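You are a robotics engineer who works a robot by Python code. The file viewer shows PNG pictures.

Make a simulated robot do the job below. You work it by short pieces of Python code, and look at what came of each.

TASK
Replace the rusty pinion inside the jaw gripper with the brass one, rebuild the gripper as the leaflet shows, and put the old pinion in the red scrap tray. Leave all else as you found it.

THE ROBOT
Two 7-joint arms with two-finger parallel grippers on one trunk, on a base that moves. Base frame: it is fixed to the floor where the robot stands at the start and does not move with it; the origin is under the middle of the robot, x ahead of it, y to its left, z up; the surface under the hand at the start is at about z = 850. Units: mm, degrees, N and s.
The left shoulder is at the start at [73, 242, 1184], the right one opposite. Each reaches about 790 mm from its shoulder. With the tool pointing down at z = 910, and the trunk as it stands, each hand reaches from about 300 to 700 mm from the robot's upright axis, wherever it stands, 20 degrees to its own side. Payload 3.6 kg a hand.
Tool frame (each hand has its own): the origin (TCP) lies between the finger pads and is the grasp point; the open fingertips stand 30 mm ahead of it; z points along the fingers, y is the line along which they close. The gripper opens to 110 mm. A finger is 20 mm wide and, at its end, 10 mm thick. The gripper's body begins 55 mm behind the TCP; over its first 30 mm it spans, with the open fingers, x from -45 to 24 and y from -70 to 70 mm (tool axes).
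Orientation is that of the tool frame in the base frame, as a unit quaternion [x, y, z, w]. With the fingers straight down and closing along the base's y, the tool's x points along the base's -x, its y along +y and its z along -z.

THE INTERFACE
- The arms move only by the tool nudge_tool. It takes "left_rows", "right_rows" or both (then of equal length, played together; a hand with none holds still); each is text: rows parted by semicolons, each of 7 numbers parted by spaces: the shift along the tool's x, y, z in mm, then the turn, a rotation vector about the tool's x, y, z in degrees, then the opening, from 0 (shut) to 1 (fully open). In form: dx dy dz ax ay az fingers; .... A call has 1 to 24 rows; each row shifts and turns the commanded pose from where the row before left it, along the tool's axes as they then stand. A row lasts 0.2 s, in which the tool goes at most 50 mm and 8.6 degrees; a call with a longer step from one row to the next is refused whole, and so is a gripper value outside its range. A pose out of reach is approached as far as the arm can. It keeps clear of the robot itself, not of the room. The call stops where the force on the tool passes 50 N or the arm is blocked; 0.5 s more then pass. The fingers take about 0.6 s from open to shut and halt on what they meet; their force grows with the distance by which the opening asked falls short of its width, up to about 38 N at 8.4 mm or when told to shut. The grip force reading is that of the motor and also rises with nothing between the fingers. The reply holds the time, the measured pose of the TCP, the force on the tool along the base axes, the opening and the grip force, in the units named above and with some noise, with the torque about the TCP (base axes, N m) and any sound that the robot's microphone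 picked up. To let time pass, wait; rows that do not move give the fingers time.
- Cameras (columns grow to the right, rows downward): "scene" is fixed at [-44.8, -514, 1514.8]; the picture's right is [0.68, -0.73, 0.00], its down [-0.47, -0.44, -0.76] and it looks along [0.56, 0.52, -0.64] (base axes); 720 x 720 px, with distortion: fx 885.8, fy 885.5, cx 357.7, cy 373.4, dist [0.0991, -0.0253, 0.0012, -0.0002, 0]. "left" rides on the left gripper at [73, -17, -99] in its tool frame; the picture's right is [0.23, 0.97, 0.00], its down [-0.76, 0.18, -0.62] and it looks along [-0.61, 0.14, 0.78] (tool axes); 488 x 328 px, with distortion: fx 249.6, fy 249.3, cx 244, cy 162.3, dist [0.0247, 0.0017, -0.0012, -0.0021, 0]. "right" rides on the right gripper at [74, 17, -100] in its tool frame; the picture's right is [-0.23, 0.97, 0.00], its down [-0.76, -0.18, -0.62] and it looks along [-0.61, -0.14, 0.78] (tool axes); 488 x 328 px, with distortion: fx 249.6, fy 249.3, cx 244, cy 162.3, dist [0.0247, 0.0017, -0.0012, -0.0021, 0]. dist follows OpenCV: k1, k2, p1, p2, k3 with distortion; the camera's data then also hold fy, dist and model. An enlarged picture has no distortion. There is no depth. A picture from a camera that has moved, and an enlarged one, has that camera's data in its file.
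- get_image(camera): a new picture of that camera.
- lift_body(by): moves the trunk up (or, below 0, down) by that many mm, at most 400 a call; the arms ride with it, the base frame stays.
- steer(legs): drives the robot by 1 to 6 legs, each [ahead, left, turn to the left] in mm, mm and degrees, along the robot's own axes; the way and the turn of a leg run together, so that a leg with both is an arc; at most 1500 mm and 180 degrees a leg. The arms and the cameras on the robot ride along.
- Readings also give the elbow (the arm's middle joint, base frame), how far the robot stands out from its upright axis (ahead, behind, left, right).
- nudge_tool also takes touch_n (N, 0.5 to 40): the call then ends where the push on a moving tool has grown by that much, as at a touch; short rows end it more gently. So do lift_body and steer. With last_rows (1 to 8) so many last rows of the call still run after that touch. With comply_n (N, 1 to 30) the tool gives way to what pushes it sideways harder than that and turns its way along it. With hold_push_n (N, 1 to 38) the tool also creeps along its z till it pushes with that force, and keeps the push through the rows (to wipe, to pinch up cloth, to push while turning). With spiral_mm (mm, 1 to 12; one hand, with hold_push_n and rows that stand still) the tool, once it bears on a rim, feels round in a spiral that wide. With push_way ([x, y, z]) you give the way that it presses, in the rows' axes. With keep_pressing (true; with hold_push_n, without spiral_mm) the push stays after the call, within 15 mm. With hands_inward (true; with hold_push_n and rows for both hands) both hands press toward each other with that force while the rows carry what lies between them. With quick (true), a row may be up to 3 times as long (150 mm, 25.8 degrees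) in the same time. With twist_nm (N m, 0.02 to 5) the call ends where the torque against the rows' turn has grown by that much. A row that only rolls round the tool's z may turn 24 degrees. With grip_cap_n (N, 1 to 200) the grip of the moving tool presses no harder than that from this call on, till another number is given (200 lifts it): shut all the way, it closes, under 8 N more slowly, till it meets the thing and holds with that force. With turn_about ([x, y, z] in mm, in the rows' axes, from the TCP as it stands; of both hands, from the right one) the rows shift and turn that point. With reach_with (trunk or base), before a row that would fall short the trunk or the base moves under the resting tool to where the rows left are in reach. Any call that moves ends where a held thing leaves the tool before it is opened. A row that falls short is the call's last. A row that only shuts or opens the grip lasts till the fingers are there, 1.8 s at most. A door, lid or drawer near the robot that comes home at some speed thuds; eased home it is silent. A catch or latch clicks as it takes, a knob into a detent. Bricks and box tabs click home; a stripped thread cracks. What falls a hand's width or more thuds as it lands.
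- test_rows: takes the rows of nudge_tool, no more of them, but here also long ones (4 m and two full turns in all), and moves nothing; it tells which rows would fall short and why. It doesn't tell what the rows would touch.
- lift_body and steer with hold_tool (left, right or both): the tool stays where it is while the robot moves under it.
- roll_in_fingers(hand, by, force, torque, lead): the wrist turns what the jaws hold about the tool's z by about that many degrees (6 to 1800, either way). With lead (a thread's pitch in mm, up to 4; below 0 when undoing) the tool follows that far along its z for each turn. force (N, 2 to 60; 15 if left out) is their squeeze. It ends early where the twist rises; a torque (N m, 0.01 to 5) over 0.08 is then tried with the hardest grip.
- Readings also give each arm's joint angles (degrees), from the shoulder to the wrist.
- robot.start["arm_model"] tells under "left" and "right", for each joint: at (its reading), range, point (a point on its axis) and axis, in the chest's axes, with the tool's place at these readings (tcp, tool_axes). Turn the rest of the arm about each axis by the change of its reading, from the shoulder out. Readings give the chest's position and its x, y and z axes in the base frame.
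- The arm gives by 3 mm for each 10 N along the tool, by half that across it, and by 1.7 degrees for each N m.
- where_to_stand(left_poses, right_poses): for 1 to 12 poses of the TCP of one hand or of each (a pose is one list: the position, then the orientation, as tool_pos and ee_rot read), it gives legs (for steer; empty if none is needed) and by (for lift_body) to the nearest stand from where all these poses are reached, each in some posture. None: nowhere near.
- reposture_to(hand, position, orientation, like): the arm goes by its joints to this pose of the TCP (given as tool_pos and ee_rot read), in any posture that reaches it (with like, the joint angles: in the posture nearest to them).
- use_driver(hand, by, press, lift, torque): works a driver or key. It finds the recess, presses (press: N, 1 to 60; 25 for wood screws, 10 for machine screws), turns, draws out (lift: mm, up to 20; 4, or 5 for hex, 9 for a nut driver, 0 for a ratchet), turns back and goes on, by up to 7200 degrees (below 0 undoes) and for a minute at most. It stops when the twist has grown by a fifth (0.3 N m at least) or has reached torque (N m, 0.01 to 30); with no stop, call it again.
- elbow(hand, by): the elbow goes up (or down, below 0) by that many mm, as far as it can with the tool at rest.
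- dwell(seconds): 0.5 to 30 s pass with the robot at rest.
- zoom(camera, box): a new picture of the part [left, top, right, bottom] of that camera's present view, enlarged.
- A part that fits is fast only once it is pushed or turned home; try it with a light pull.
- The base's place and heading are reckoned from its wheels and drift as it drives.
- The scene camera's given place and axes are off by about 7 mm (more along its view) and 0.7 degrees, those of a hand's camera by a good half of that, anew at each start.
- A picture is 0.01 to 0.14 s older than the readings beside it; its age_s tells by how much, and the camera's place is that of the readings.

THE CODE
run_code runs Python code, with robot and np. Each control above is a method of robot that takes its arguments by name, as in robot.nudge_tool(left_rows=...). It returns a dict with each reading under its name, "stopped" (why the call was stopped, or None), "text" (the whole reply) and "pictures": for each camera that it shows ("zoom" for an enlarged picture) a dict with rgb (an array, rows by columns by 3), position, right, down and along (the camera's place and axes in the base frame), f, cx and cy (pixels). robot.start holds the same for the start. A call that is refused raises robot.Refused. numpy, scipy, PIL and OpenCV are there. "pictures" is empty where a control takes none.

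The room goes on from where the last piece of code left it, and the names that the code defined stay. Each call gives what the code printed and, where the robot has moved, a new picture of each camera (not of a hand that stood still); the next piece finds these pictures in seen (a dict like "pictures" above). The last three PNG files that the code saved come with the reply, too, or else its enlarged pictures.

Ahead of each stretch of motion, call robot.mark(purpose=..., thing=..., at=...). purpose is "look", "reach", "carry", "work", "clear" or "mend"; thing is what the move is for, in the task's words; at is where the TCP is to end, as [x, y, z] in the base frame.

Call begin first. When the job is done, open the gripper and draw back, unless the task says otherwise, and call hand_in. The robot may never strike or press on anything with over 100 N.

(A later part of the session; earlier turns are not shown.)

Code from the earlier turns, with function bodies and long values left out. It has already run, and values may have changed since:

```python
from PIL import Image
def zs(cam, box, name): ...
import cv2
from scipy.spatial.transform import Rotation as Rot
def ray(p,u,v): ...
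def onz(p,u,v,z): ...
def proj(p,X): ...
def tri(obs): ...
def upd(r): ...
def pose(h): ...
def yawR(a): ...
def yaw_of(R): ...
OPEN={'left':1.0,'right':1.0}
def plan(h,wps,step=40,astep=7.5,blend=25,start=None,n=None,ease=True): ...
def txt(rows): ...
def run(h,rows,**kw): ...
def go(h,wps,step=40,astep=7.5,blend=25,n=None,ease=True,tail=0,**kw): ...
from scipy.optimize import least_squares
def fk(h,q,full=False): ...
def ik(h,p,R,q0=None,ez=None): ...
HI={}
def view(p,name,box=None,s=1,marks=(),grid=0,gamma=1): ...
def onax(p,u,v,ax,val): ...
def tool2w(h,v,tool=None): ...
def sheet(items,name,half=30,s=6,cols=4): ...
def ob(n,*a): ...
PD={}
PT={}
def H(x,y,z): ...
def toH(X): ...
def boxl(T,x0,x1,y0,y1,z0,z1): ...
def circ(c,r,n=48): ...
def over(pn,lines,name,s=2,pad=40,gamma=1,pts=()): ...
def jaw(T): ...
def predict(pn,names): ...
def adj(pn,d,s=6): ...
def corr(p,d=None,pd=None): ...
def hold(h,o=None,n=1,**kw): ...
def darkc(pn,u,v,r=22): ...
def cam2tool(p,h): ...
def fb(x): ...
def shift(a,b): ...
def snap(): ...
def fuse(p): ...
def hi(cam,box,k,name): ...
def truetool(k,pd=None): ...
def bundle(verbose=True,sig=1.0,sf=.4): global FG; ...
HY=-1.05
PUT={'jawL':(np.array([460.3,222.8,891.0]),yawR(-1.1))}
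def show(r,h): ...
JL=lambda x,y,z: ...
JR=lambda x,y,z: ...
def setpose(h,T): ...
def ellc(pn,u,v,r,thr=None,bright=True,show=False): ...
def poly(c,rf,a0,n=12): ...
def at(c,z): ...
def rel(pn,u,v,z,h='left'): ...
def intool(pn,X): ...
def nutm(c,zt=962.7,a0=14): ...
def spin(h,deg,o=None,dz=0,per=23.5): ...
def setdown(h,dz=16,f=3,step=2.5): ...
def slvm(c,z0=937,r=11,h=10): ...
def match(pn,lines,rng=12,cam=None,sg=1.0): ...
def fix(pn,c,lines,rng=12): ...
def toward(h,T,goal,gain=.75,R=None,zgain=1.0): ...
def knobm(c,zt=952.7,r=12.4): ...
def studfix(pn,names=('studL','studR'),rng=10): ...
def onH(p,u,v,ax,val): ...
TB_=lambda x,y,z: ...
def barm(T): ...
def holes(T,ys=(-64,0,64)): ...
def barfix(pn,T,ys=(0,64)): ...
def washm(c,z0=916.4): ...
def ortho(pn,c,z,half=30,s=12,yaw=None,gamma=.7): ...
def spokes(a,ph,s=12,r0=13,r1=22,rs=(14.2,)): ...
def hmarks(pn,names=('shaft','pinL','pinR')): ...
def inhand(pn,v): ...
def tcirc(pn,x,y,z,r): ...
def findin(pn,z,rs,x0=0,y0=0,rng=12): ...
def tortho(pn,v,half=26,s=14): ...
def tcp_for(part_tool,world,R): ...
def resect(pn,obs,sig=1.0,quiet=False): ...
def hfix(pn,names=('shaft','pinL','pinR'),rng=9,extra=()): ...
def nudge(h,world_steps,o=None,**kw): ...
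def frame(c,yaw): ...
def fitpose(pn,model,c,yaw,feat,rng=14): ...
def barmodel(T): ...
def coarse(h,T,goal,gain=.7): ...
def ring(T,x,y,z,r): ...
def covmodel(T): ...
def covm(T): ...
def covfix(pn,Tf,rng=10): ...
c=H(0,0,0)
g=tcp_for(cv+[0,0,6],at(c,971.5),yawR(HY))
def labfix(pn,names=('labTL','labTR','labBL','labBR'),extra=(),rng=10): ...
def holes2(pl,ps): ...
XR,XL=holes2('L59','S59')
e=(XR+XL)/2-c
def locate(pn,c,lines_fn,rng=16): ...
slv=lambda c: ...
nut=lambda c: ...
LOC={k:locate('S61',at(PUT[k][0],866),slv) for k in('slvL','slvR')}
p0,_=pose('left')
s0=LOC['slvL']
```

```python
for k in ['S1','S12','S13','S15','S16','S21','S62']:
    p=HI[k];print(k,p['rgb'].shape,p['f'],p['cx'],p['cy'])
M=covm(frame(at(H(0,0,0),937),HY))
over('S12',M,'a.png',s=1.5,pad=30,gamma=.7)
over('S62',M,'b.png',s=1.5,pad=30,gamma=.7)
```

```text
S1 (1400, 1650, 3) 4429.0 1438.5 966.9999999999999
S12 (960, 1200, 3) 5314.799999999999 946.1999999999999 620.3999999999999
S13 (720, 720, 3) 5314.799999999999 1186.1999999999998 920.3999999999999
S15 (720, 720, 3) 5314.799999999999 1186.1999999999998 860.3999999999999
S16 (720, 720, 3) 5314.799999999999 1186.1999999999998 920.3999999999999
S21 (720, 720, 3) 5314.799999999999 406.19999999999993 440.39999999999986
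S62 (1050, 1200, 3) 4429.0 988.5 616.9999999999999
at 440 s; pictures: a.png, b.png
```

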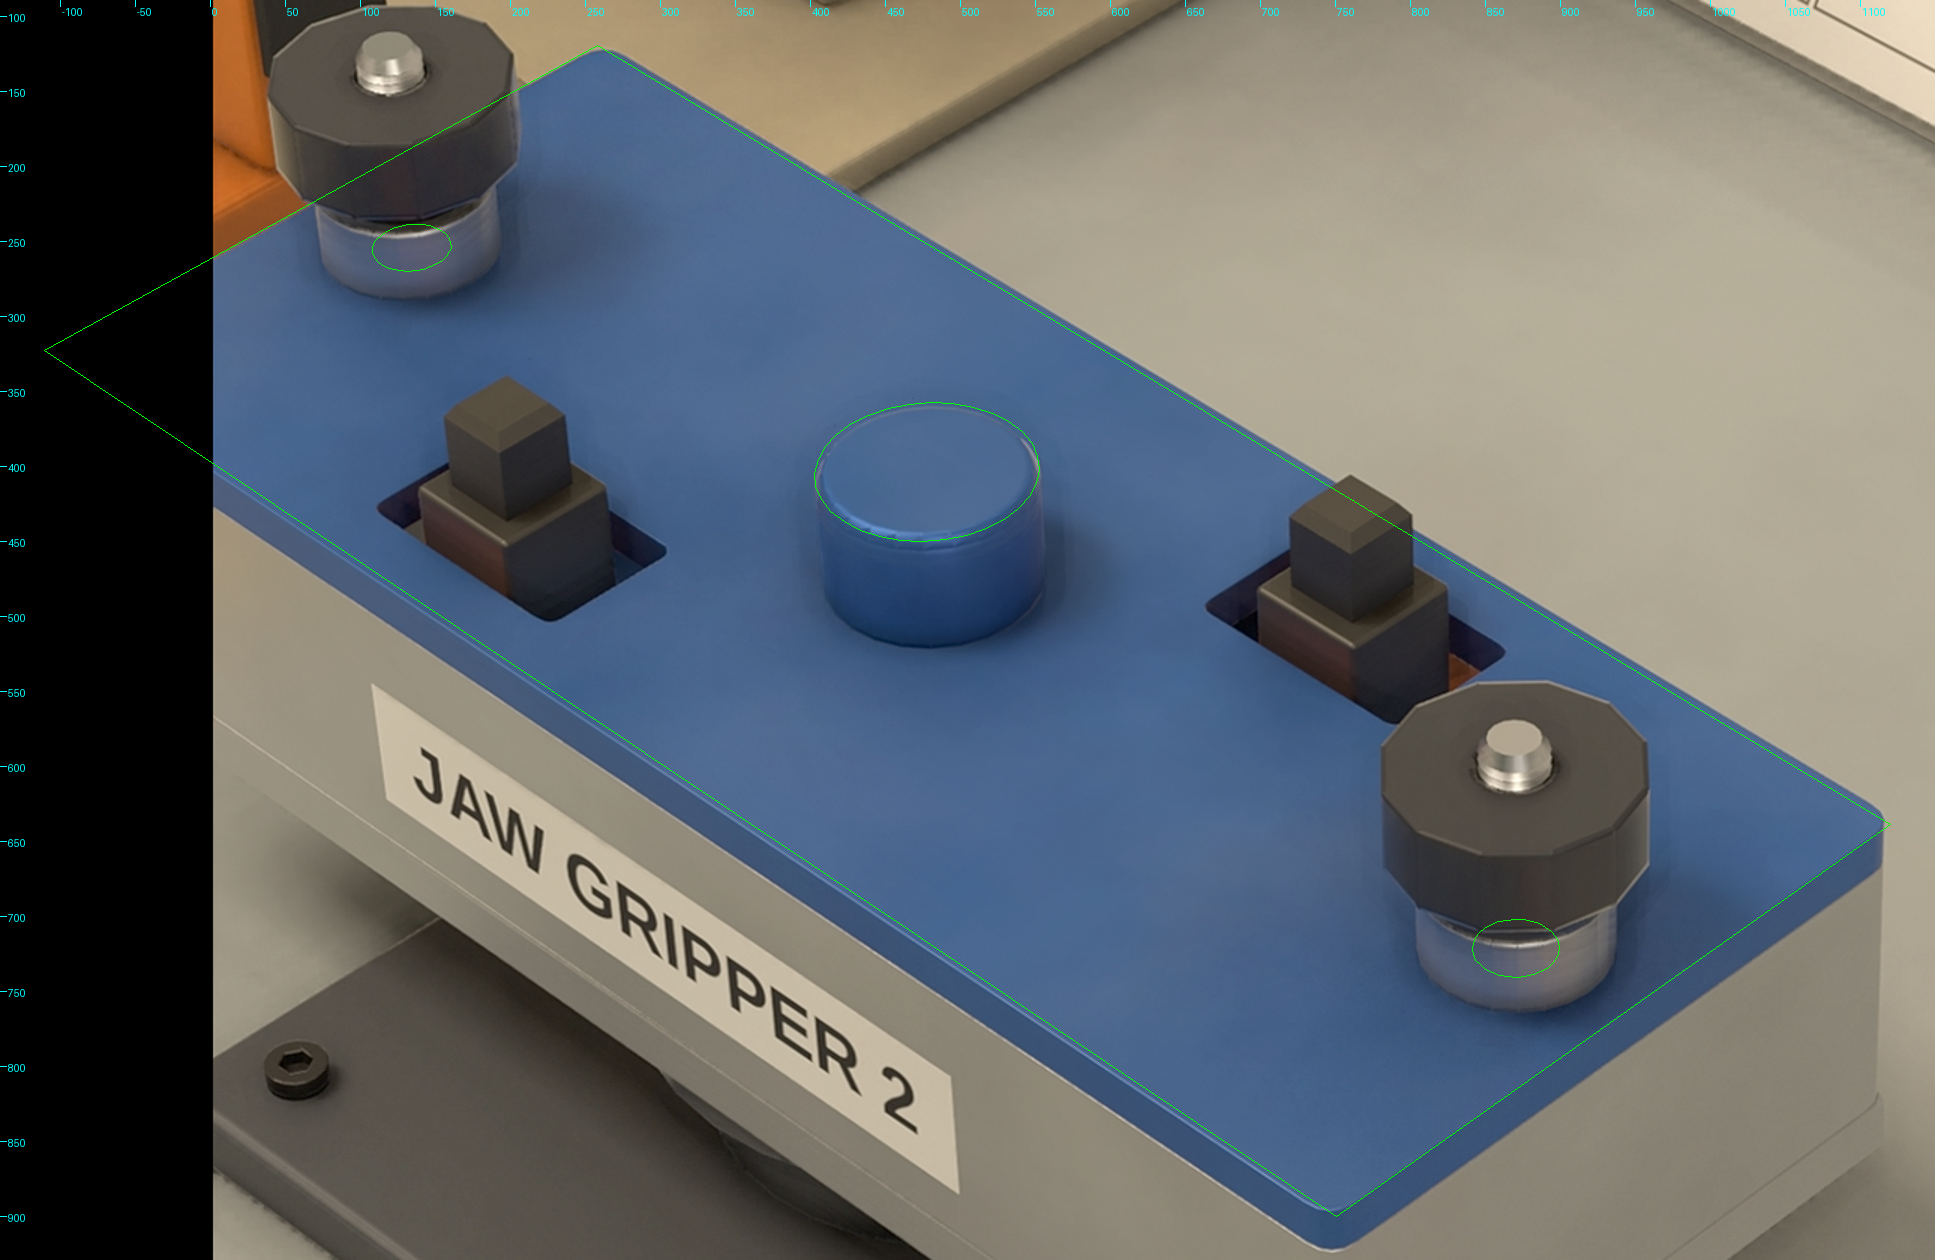

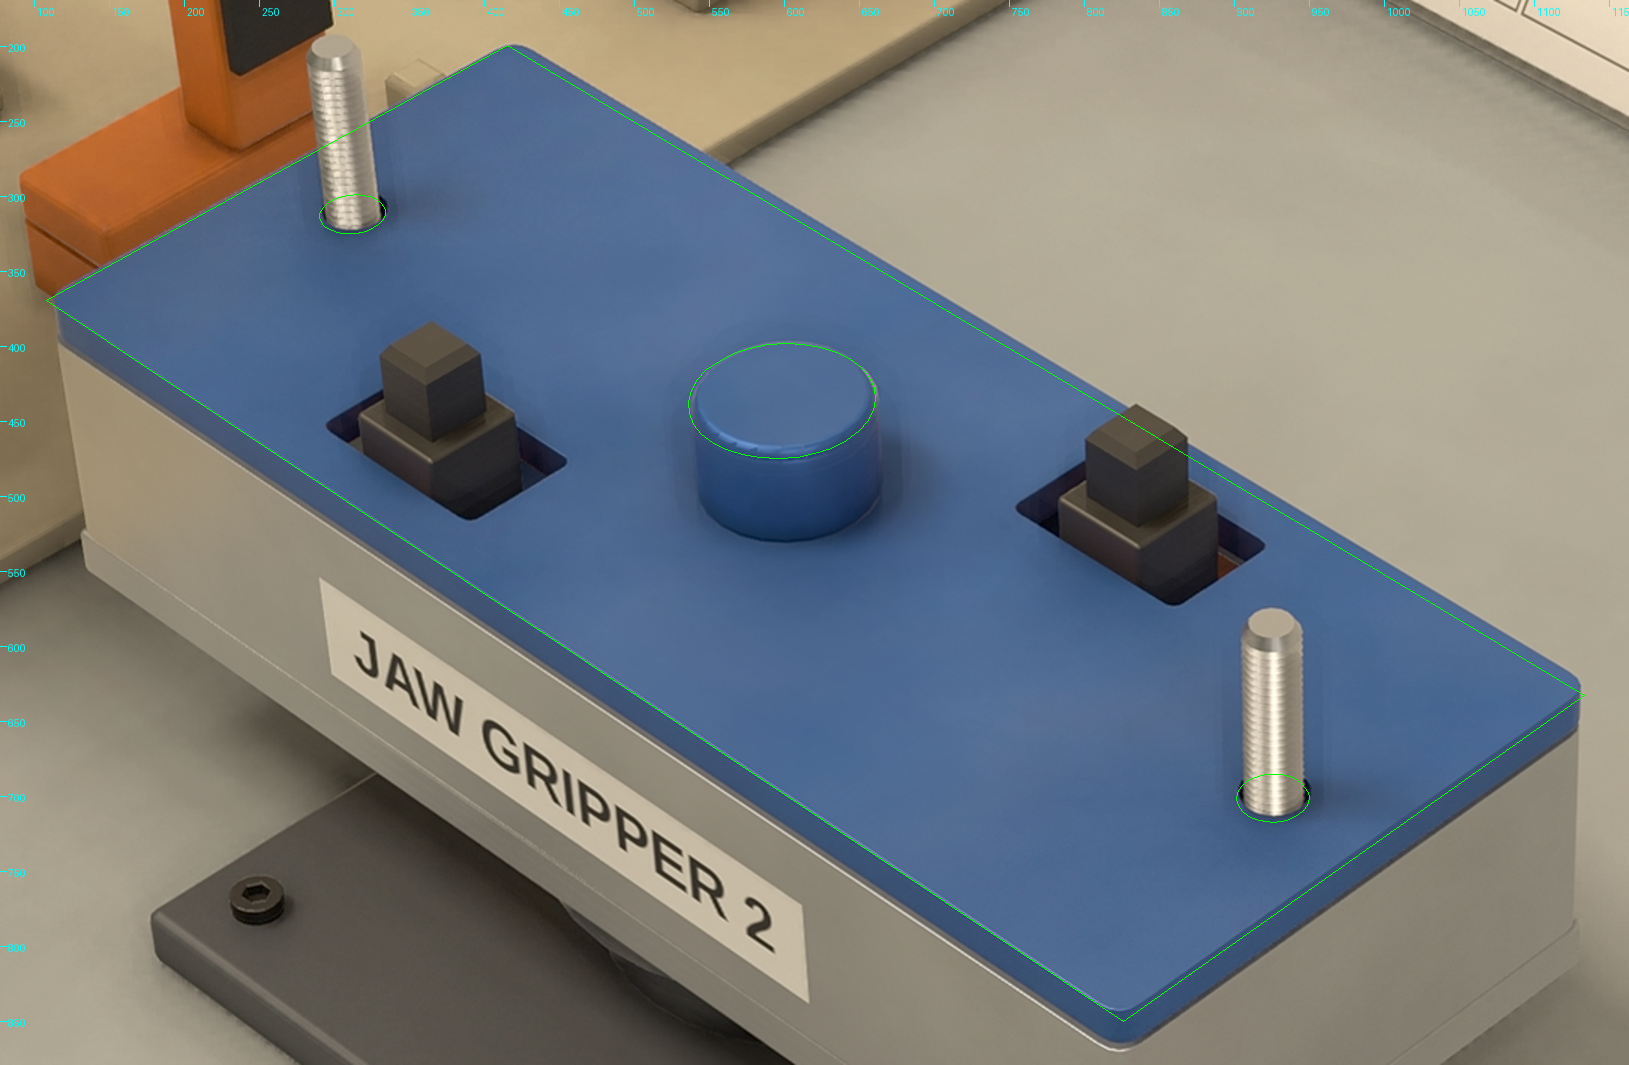

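```python
hi('scene',[200,270,400,430],6,'S63')
A=HI['S12']['rgb'];B=HI['S63']['rgb'];print(A.shape,B.shape)
def shift(A,B,u,v,r=28,s=12):
    a=cv2.GaussianBlur(A.astype(np.float32),(0,0),1);b=cv2.GaussianBlur(B.astype(np.float32),(0,0),1)
    t=a[v-r:v+r,u-r:u+r];w=b[v-r-s:v+r+s,u-r-s:u+r+s]
    m=cv2.matchTemplate(w,t,cv2.TM_CCOEFF_NORMED);j,i=np.unravel_index(m.argmax(),m.shape)
    f=lambda l,c,r_:(l-r_)/(2*(l-2*c+r_))
    try: return np.round([i-s+f(m[j,i-1],m[j,i],m[j,i+1]),j-s+f(m[j-1,i],m[j,i],m[j+1,i]),m.max()],2)
    except: return (i-s,j-s,m.max())
for n,(u,v,r) in dict(farL=(262,128,22),farR=(1110,640,22),knob=(480,430,85),slotL1=(118,428,16),slotL2=(296,455,16),slotR1=(672,492,16),slotR2=(955,525,14),slotR2b=(855,525,14),nearR=(748,897,14),label=(300,700,60),screw=(58,800,25),tenL=(197,375,35),tenR=(760,435,35)).items():
    print(n,shift(A,B,u,v,r))
def pair(box,s):
    return np.hstack([np.array(view(k,None,box=box,s=s,gamma=.7)) for k in('S12','S63')])
Image.fromarray(np.vstack([pair([680,840,840,950],5),pair([1000,600,1160,730],5)])).save('a.png')
C=corr('S63')
for X in (H(0,-94,937),H(0,94,937)):
    print([np.round(proj(C,X+np.array(e))-proj(C,X),2) for e in np.eye(3)])
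```

```text
(960, 1200, 3) (960, 1200, 3)
farL [ 1.4 -3.7  1. ]
farR [ 0.6 -4.6  1. ]
knob [ 1.1 -4.7  1. ]
slotL1 [ 1.7 -4.3  1. ]
slotL2 [ 1.3 -4.4  1. ]
slotR1 [ 1.1 -4.4  1. ]
slotR2 [-4.9 -8.   1. ]
slotR2b [ 0.9 -4.5  1. ]
nearR [ 0.6 -5.5  1. ]
label [ 0.  -0.1  1. ]
screw [-0. -0.  1.]
tenL [ 0.  -0.1  1. ]
tenR [ 1.2 -0.1  1. ]
[array([ 4.1, -3. ]), array([-4.4, -2.7]), array([-0. , -4.5])]
[array([ 4.1, -2.4]), array([-3.6, -2.2]), array([-0.5, -4.4])]
at 440 s; pictures: a.png
```

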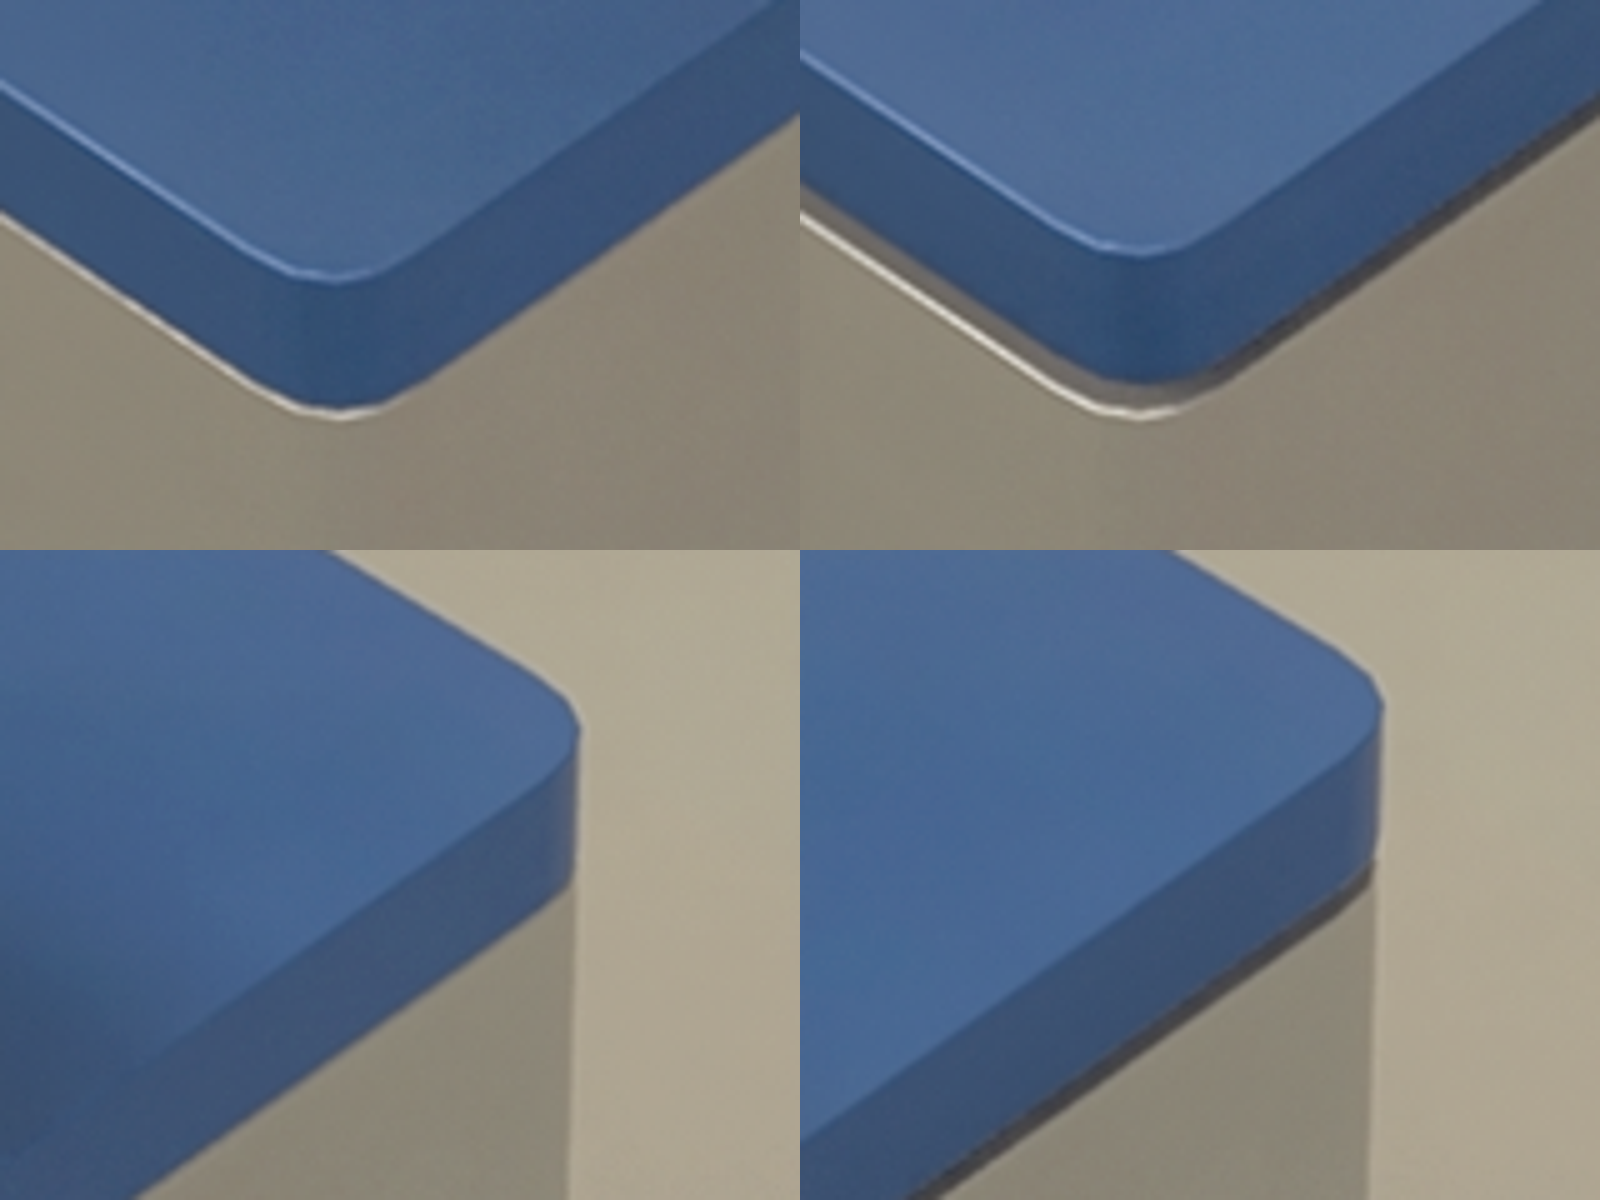

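```python
C=corr('S63')
F_=dict(farL=(262,128,22,937),farR=(1110,640,22,937),knob=(480,430,85,953),slotL1=(118,428,16,937),slotL2=(296,455,16,937),slotR1=(672,492,16,937),slotR2b=(855,525,14,937),nearR=(748,897,14,937))
obs=[(onz(C,u,v,z),np.array(shift(A,B,u,v,r)[:2])) for u,v,r,z in F_.values()]
def res(x,mask):
    x=x*mask;R_=Rot.from_rotvec(x[3:],degrees=True);c=at(H(0,0,0),937)
    return np.ravel([proj(C,c+R_.apply(X-c)+x[:3])-proj(C,X)-d for X,d in obs])
for m in ([1,1,0,0,0,1],[1,1,1,0,0,1],[1,1,1,1,1,1],[1,0,1,1,1,1]):
    s=least_squares(res,np.zeros(6),args=(np.array(m),));print(m,np.round(s.x,2).tolist(),'rms',np.sqrt((s.fun**2).mean()))
r=robot.get_image(camera='left');p=r['pictures']['left'];Image.fromarray(p['rgb']).resize((976,656)).save('a.png')
print([proj(p,H(x,110,934)) for x in(-44,44)])
```

```text
[1, 1, 0, 0, 0, 1] [1.01, 0.75, 0.0, 0.0, 0.0, -0.02] rms 0.12462190234585929
[1, 1, 1, 0, 0, 1] [1.02, 0.76, -0.01, 0.0, 0.0, -0.02] rms 0.12451195899552148
[1, 1, 1, 1, 1, 1] [0.88, 0.61, 0.15, -0.03, 0.02, -0.03] rms 0.09835033147563434
[1, 0, 1, 1, 1, 1] [0.33, -2.48, 0.81, -0.08, 0.04, -0.07] rms 0.22877056441645677
[array([ 35. , 208.6]), array([ 73.1, 300.9])]
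at 440 s; pictures: a.png
```

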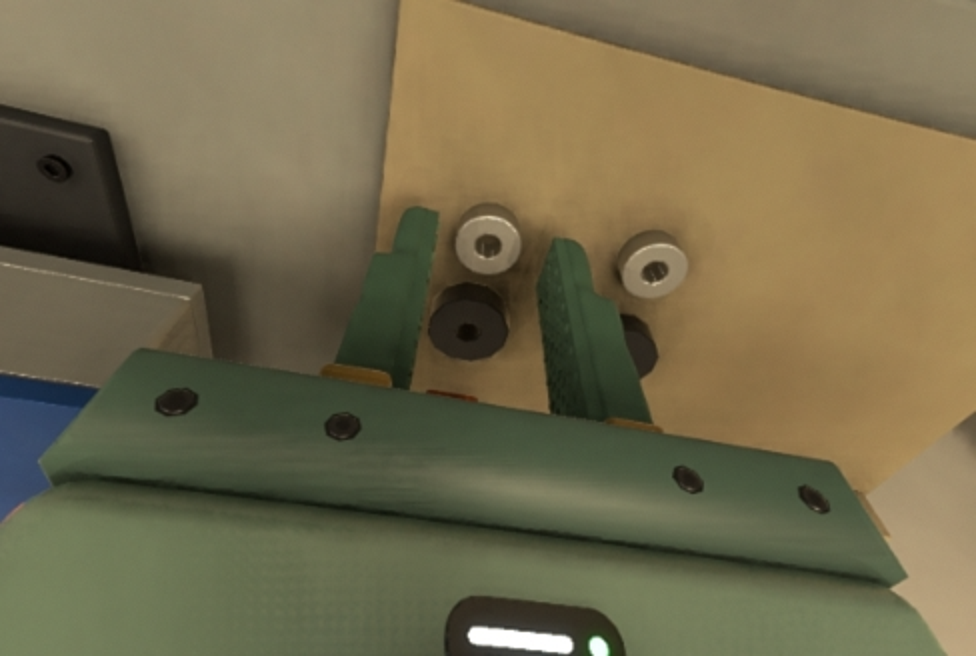

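```python
T=truetool('L62');s0=LOC['slvL'];print(T[0],yaw_of(T[1]),s0,pose('left')[0],OPEN)
R1=yawR(-1.05)
coarse('left',T,s0)
go('left',[(at(s0,888.5),R1,None)],step=12,tail=1,touch_n=10) if False else go('left',[(at(s0,888.5),R1,None)],n=3)
hi('left',[190,80,370,200],6,'L63')
over('L63',slv(s0)+slv(LOC['slvR'])+nut(LOC['nutL']),'a.png',s=1.2)
```

```text
[365.  221.7 903.8] -1.0145059861457022 [367.7 221.2 866. ] [365.  221.3 904. ] {'left': np.float64(0.3090909090909091), 'right': np.float64(0.5454545454545454)}
t 441.3 stop  | left pos [367.9, 220.5, 889.3] yaw -1.0 z [0.  0.8] F [0.6, -0.3, 0.5] M [0.0, -0.01, -0.01] w 34.2 g 0.0
at 441 s; pictures: scene, left, a.png
```

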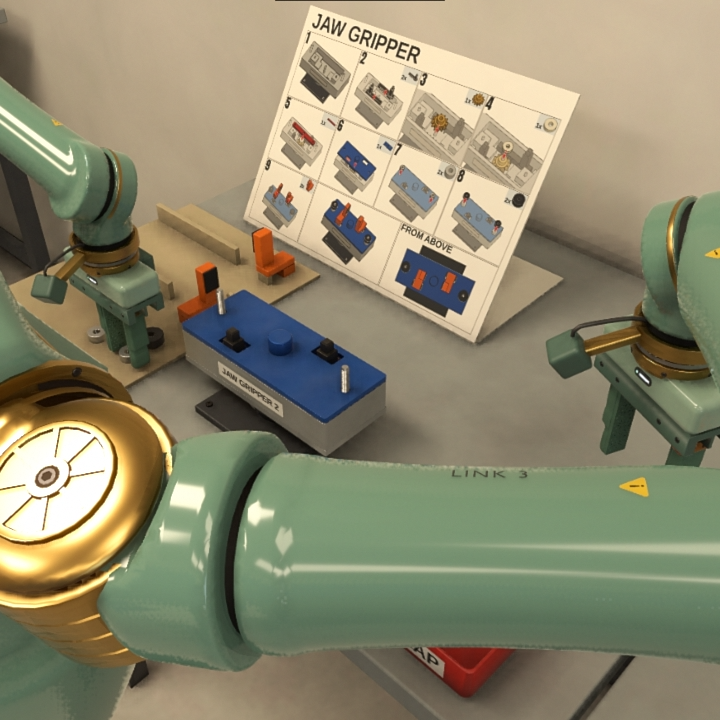

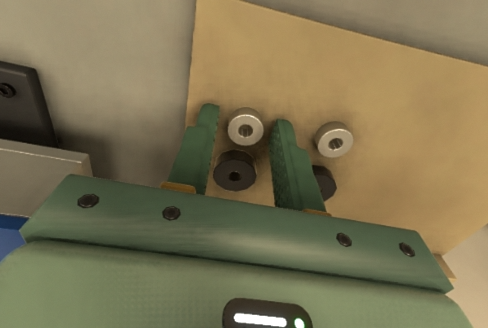

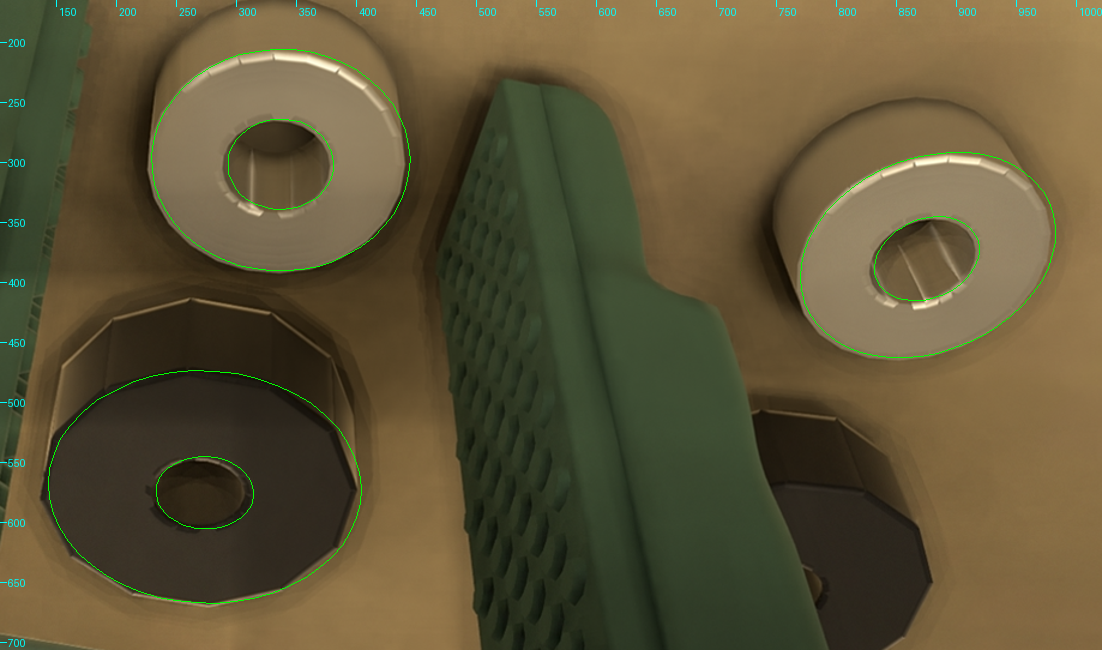

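```python
T=fix('L63',s0,slv(s0));print(intool('L63',s0))
r=run('left',[[0]*6+[25/110]]+[[0]*6+[0]]*2)
hi('left',[190,80,370,200],6,'L64')
print('in hand',findin('L64',intool('L63',s0)[2],[11,4.5]))
```

```text
shift [-4.   1.5]
resect [0.34, -0.13, -0.01, 0.01, 0.02, 0.0] res [ 0. -0.] tool [368.  220.7 889.4] yaw -1.02
[ 0.3  0.3 23.4]
t 442.5 stop  | left pos [367.0, 222.0, 889.7] yaw -1.0 z [0.  0.6] F [-0.4, 0.8, 0.3] M [0.02, -0.03, 0.0] w 20.8 g 37.9
in hand [ 0.1 -0.1 23.4]
at 443 s; pictures: scene, left, 811_zoom.png, 812_zoom.png, 813_zoom.png
```

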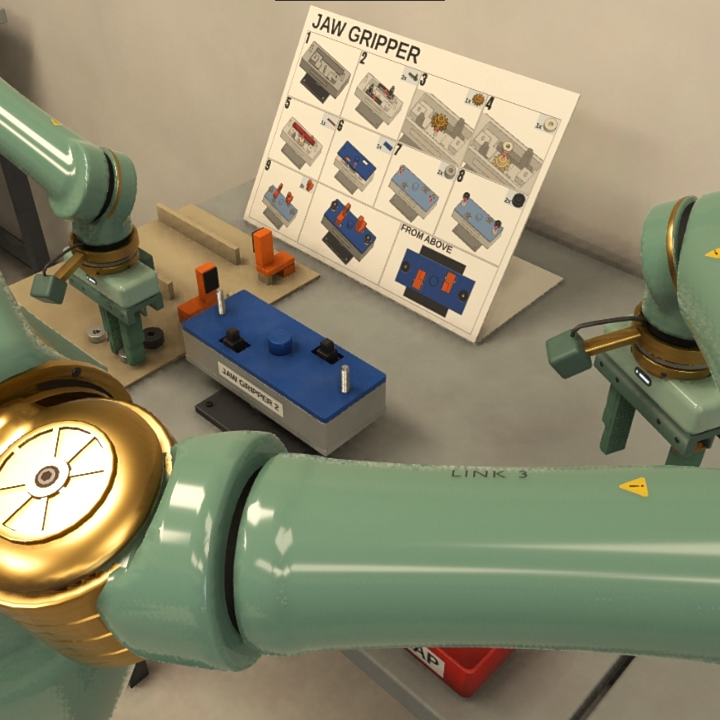

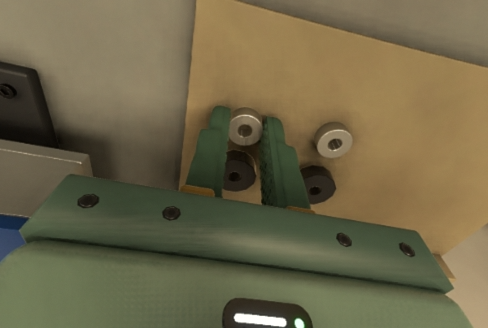

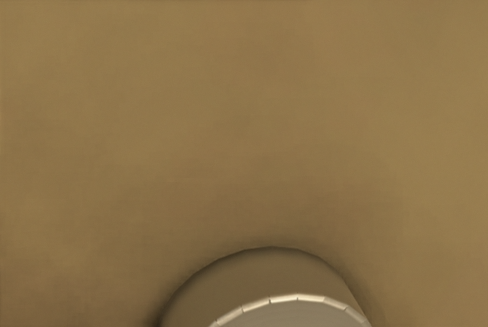

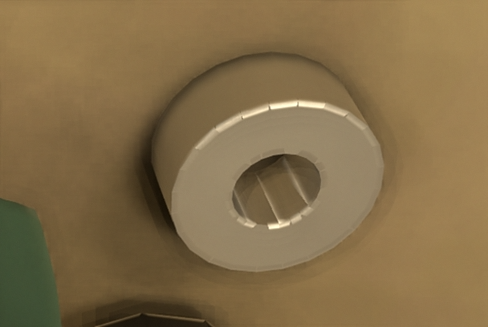

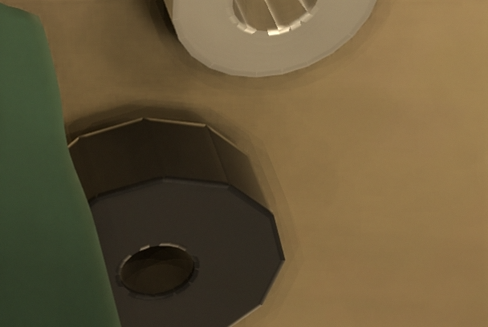

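```python
sv=np.array([0.1,-0.1,33.4])
g=tcp_for(sv,PT['studL']+[0,0,6],R1)
robot.mark(purpose='carry',thing='steel sleeve',at=[float(x) for x in tcp_for(sv,at(PT['studL'],937),R1)])
setpose('left',T)
go('left',[(at(s0,1016)+[5,-8,0],R1,None),(at(g,1016),R1,None),(g,R1,None)],blend=45,tail=1)
hi('left',[20,60,340,260],4,'L65');hi('scene',[180,240,280,340],6,'S65')
view('L65','a.png',s=1.2,grid=100,marks=[[proj(corr('L65'),X) for X in l] for l in [circ(PT['studL'],3),circ(at(PT['studL'],937),4),circ(PT['studR'],3),tcirc('L65',.1,-.1,23.4,11),tcirc('L65',.1,-.1,23.4,4.5)]])
view('S65','b.png',s=1.5,grid=50,marks=[[proj(corr('S65'),X) for X in l] for l in [circ(PT['studL'],3),tcirc('L65',.1,-.1,23.4,11),tcirc('L65',.1,-.1,33.4,11)]])
```

```text
t 444.6 stop  | left pos [433.1, 119.7, 1006.9] yaw -1.1 z [ 0.2 -0.2] F [0.1, -0.3, 0.5] M [0.0, -0.02, -0.01] w 20.8 g 38.0
at 445 s; pictures: scene, left, a.png, b.png
```

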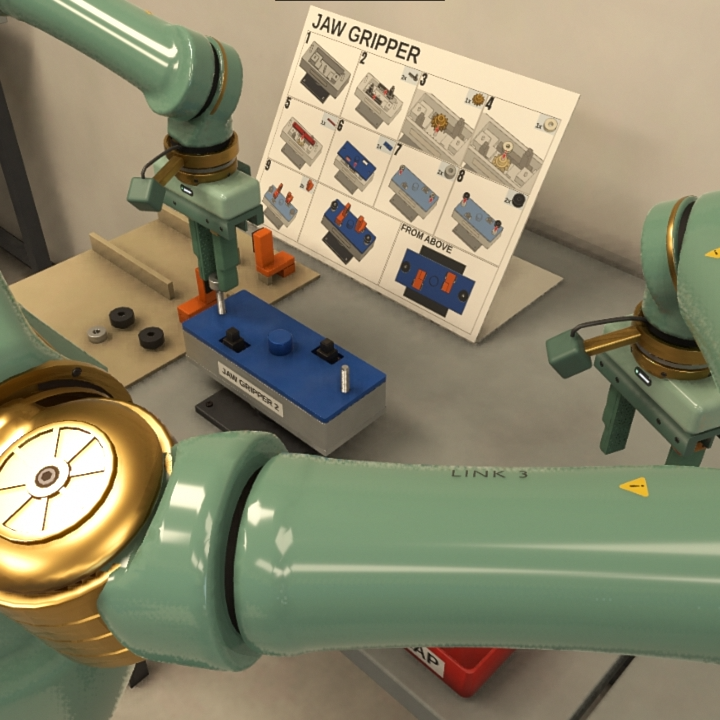

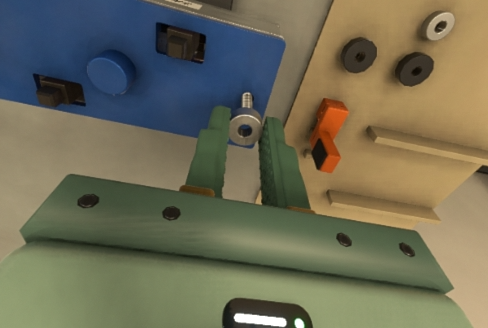

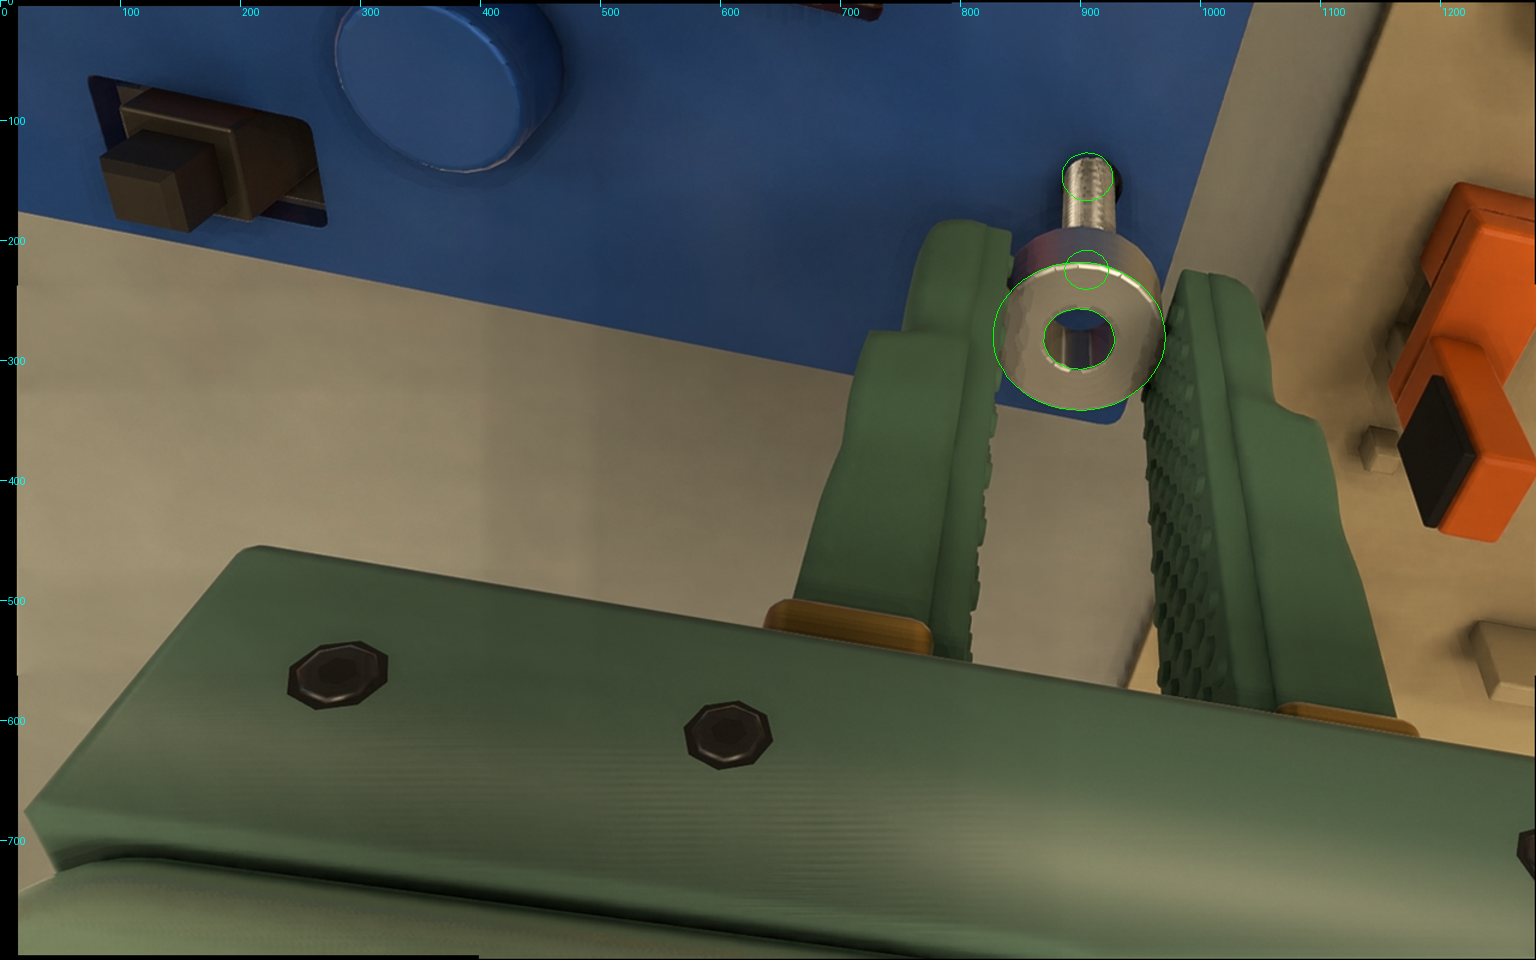

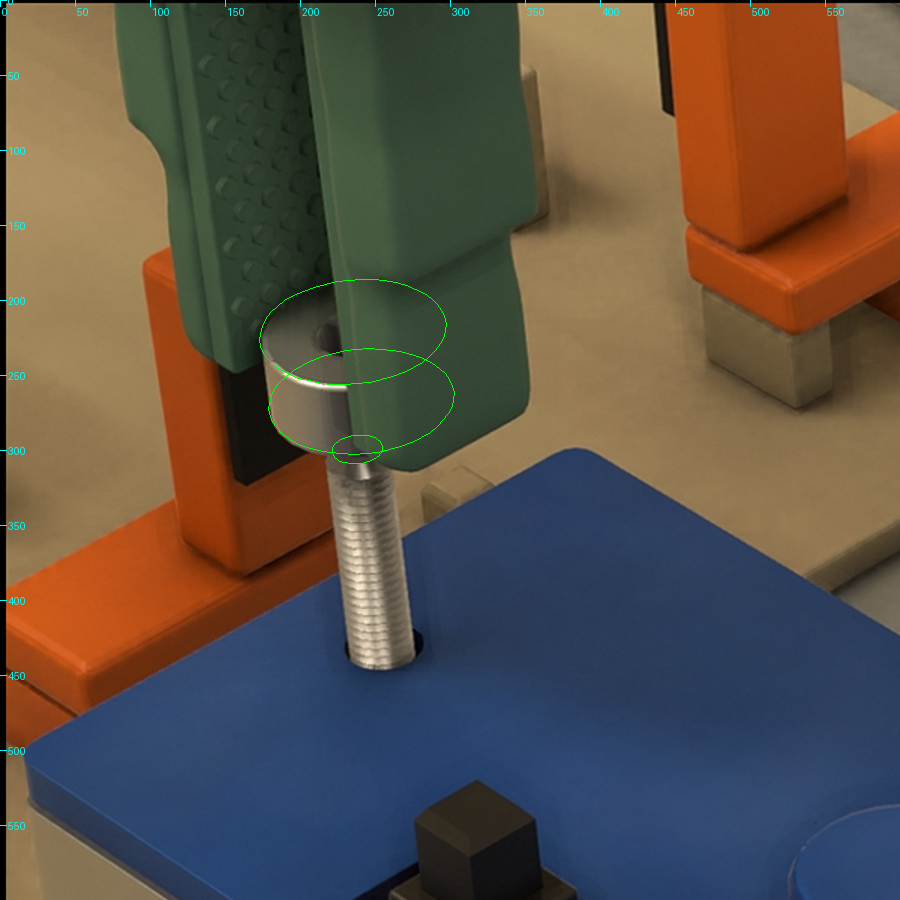

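```python
COVD=np.array([1.0,0.75,0]);PT['knob']=at(H(0,0,0),953)+COVD
print(truetool('L65')[0])
def studlines(pn,S,z0=939,z1=957,r=3.9):
    C=corr(pn);d=S[:2]-C['position'][:2];d/=np.linalg.norm(d);n=np.array([-d[1],d[0],0])
    a0=np.arctan2(-d[1],-d[0])
    return [[at(S,z0)+s*r*n,at(S,z1)+s*r*n] for s in(1,-1)]+[[at(S,937)+r*np.array([np.cos(t),np.sin(t),0]) for t in np.linspace(a0-1.4,a0+1.4,15)]]
d=match('L65',studlines('L65',PT['studL'],939,950),8);print(d)
T=resect('L65',[(at(PT['studL'],937),proj(corr('L65'),at(PT['studL'],937))+d)],sig=.7)
def arc(c,r,a0,a1): return [np.array(c)+[r*np.cos(t),r*np.sin(t),0] for t in np.radians(np.linspace(a0,a1,25))]
c=inhand('L65',[.1,-.1,23.4]);ds=match('S65',[arc(c,11,110,200),arc(c-[0,0,10],11,140,200)],8);print(c,ds)
print('stud in scene',match('S65',studlines('S65',PT['studL']),6))
print('sleeve bottom',inhand('L65',sv),'stud',PT['studL'])
over('L65',studlines('L65',PT['studL'],939,950)+[tcirc('L65',.1,-.1,23.4,11)],'a.png',s=4,pad=20)
over('S65',[arc(c,11,110,200),arc(c-[0,0,10],11,140,200)]+studlines('S65',PT['studL']),'b.png',s=3,pad=30)
```

```text
[ 433.6  120.6 1007.4]
[1.2 2.5]
resect [-0.18, -0.33, -0.08, 0.03, -0.01, -0.0] res [-0.1 -0.1] tool [ 433.2  120.3 1007.2] yaw -1.10
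[433.2 120.2 983.8] [1.2 0.8]
stud in scene [ 0.  -0.2]
sleeve bottom [433.2 120.1 973.8] stud [432.6 121.1 967.1]
at 445 s; pictures: a.png, b.png
```

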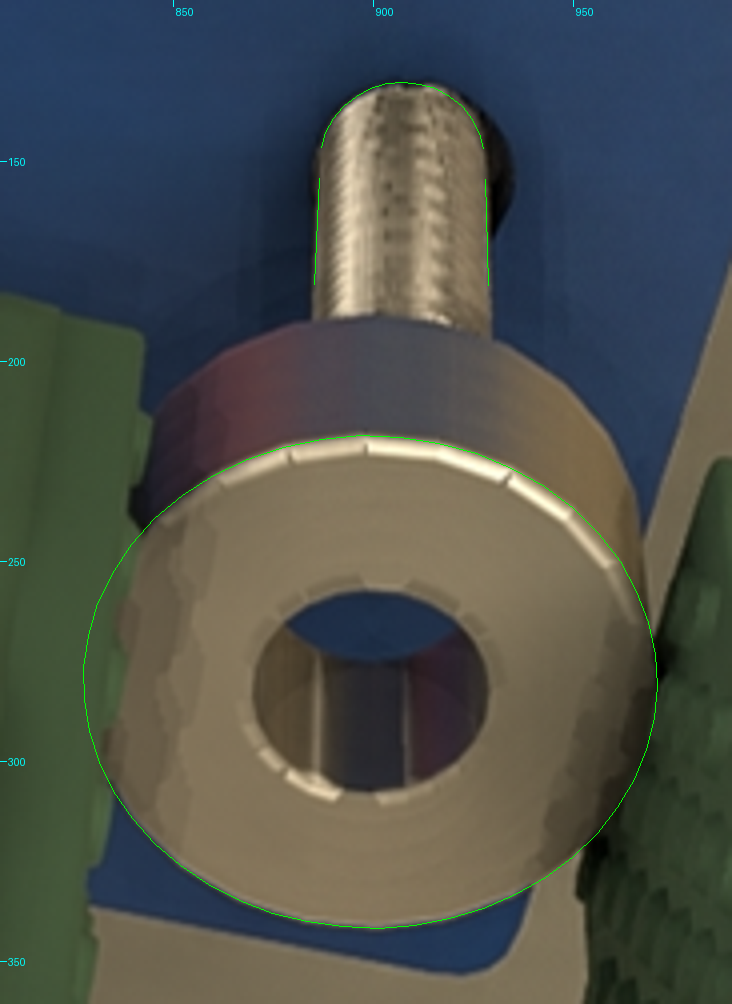

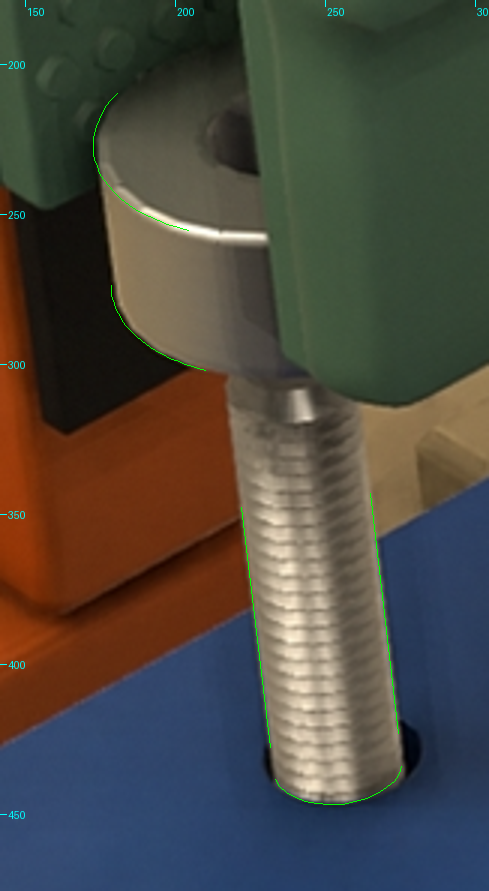

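```python
r=nudge('left',[((-.6,1.0,-3),1),((0,0,-35),7)],touch_n=7)
hi('left',[190,60,310,180],6,'L66');hi('scene',[180,240,280,340],6,'S66')
view('S66','b.png',s=1.5,grid=50,marks=[[proj(corr('S66'),X) for X in l] for l in slvm(PT['studL'])])
view('L66','a.png',s=1.2,grid=50,marks=[[proj(corr('L66'),X) for X in l] for l in slvm(PT['studL'])+[circ(PT['studL'],3)]])
```

```text
t 446.5 stop  | left pos [432.6, 122.2, 970.9] yaw -1.0 z [ 0.2 -0.4] F [-0.2, -3.5, 3.3] M [-0.01, 0.02, 0.0] w 20.8 g 37.9
at 447 s; pictures: scene, left, b.png, a.png
```

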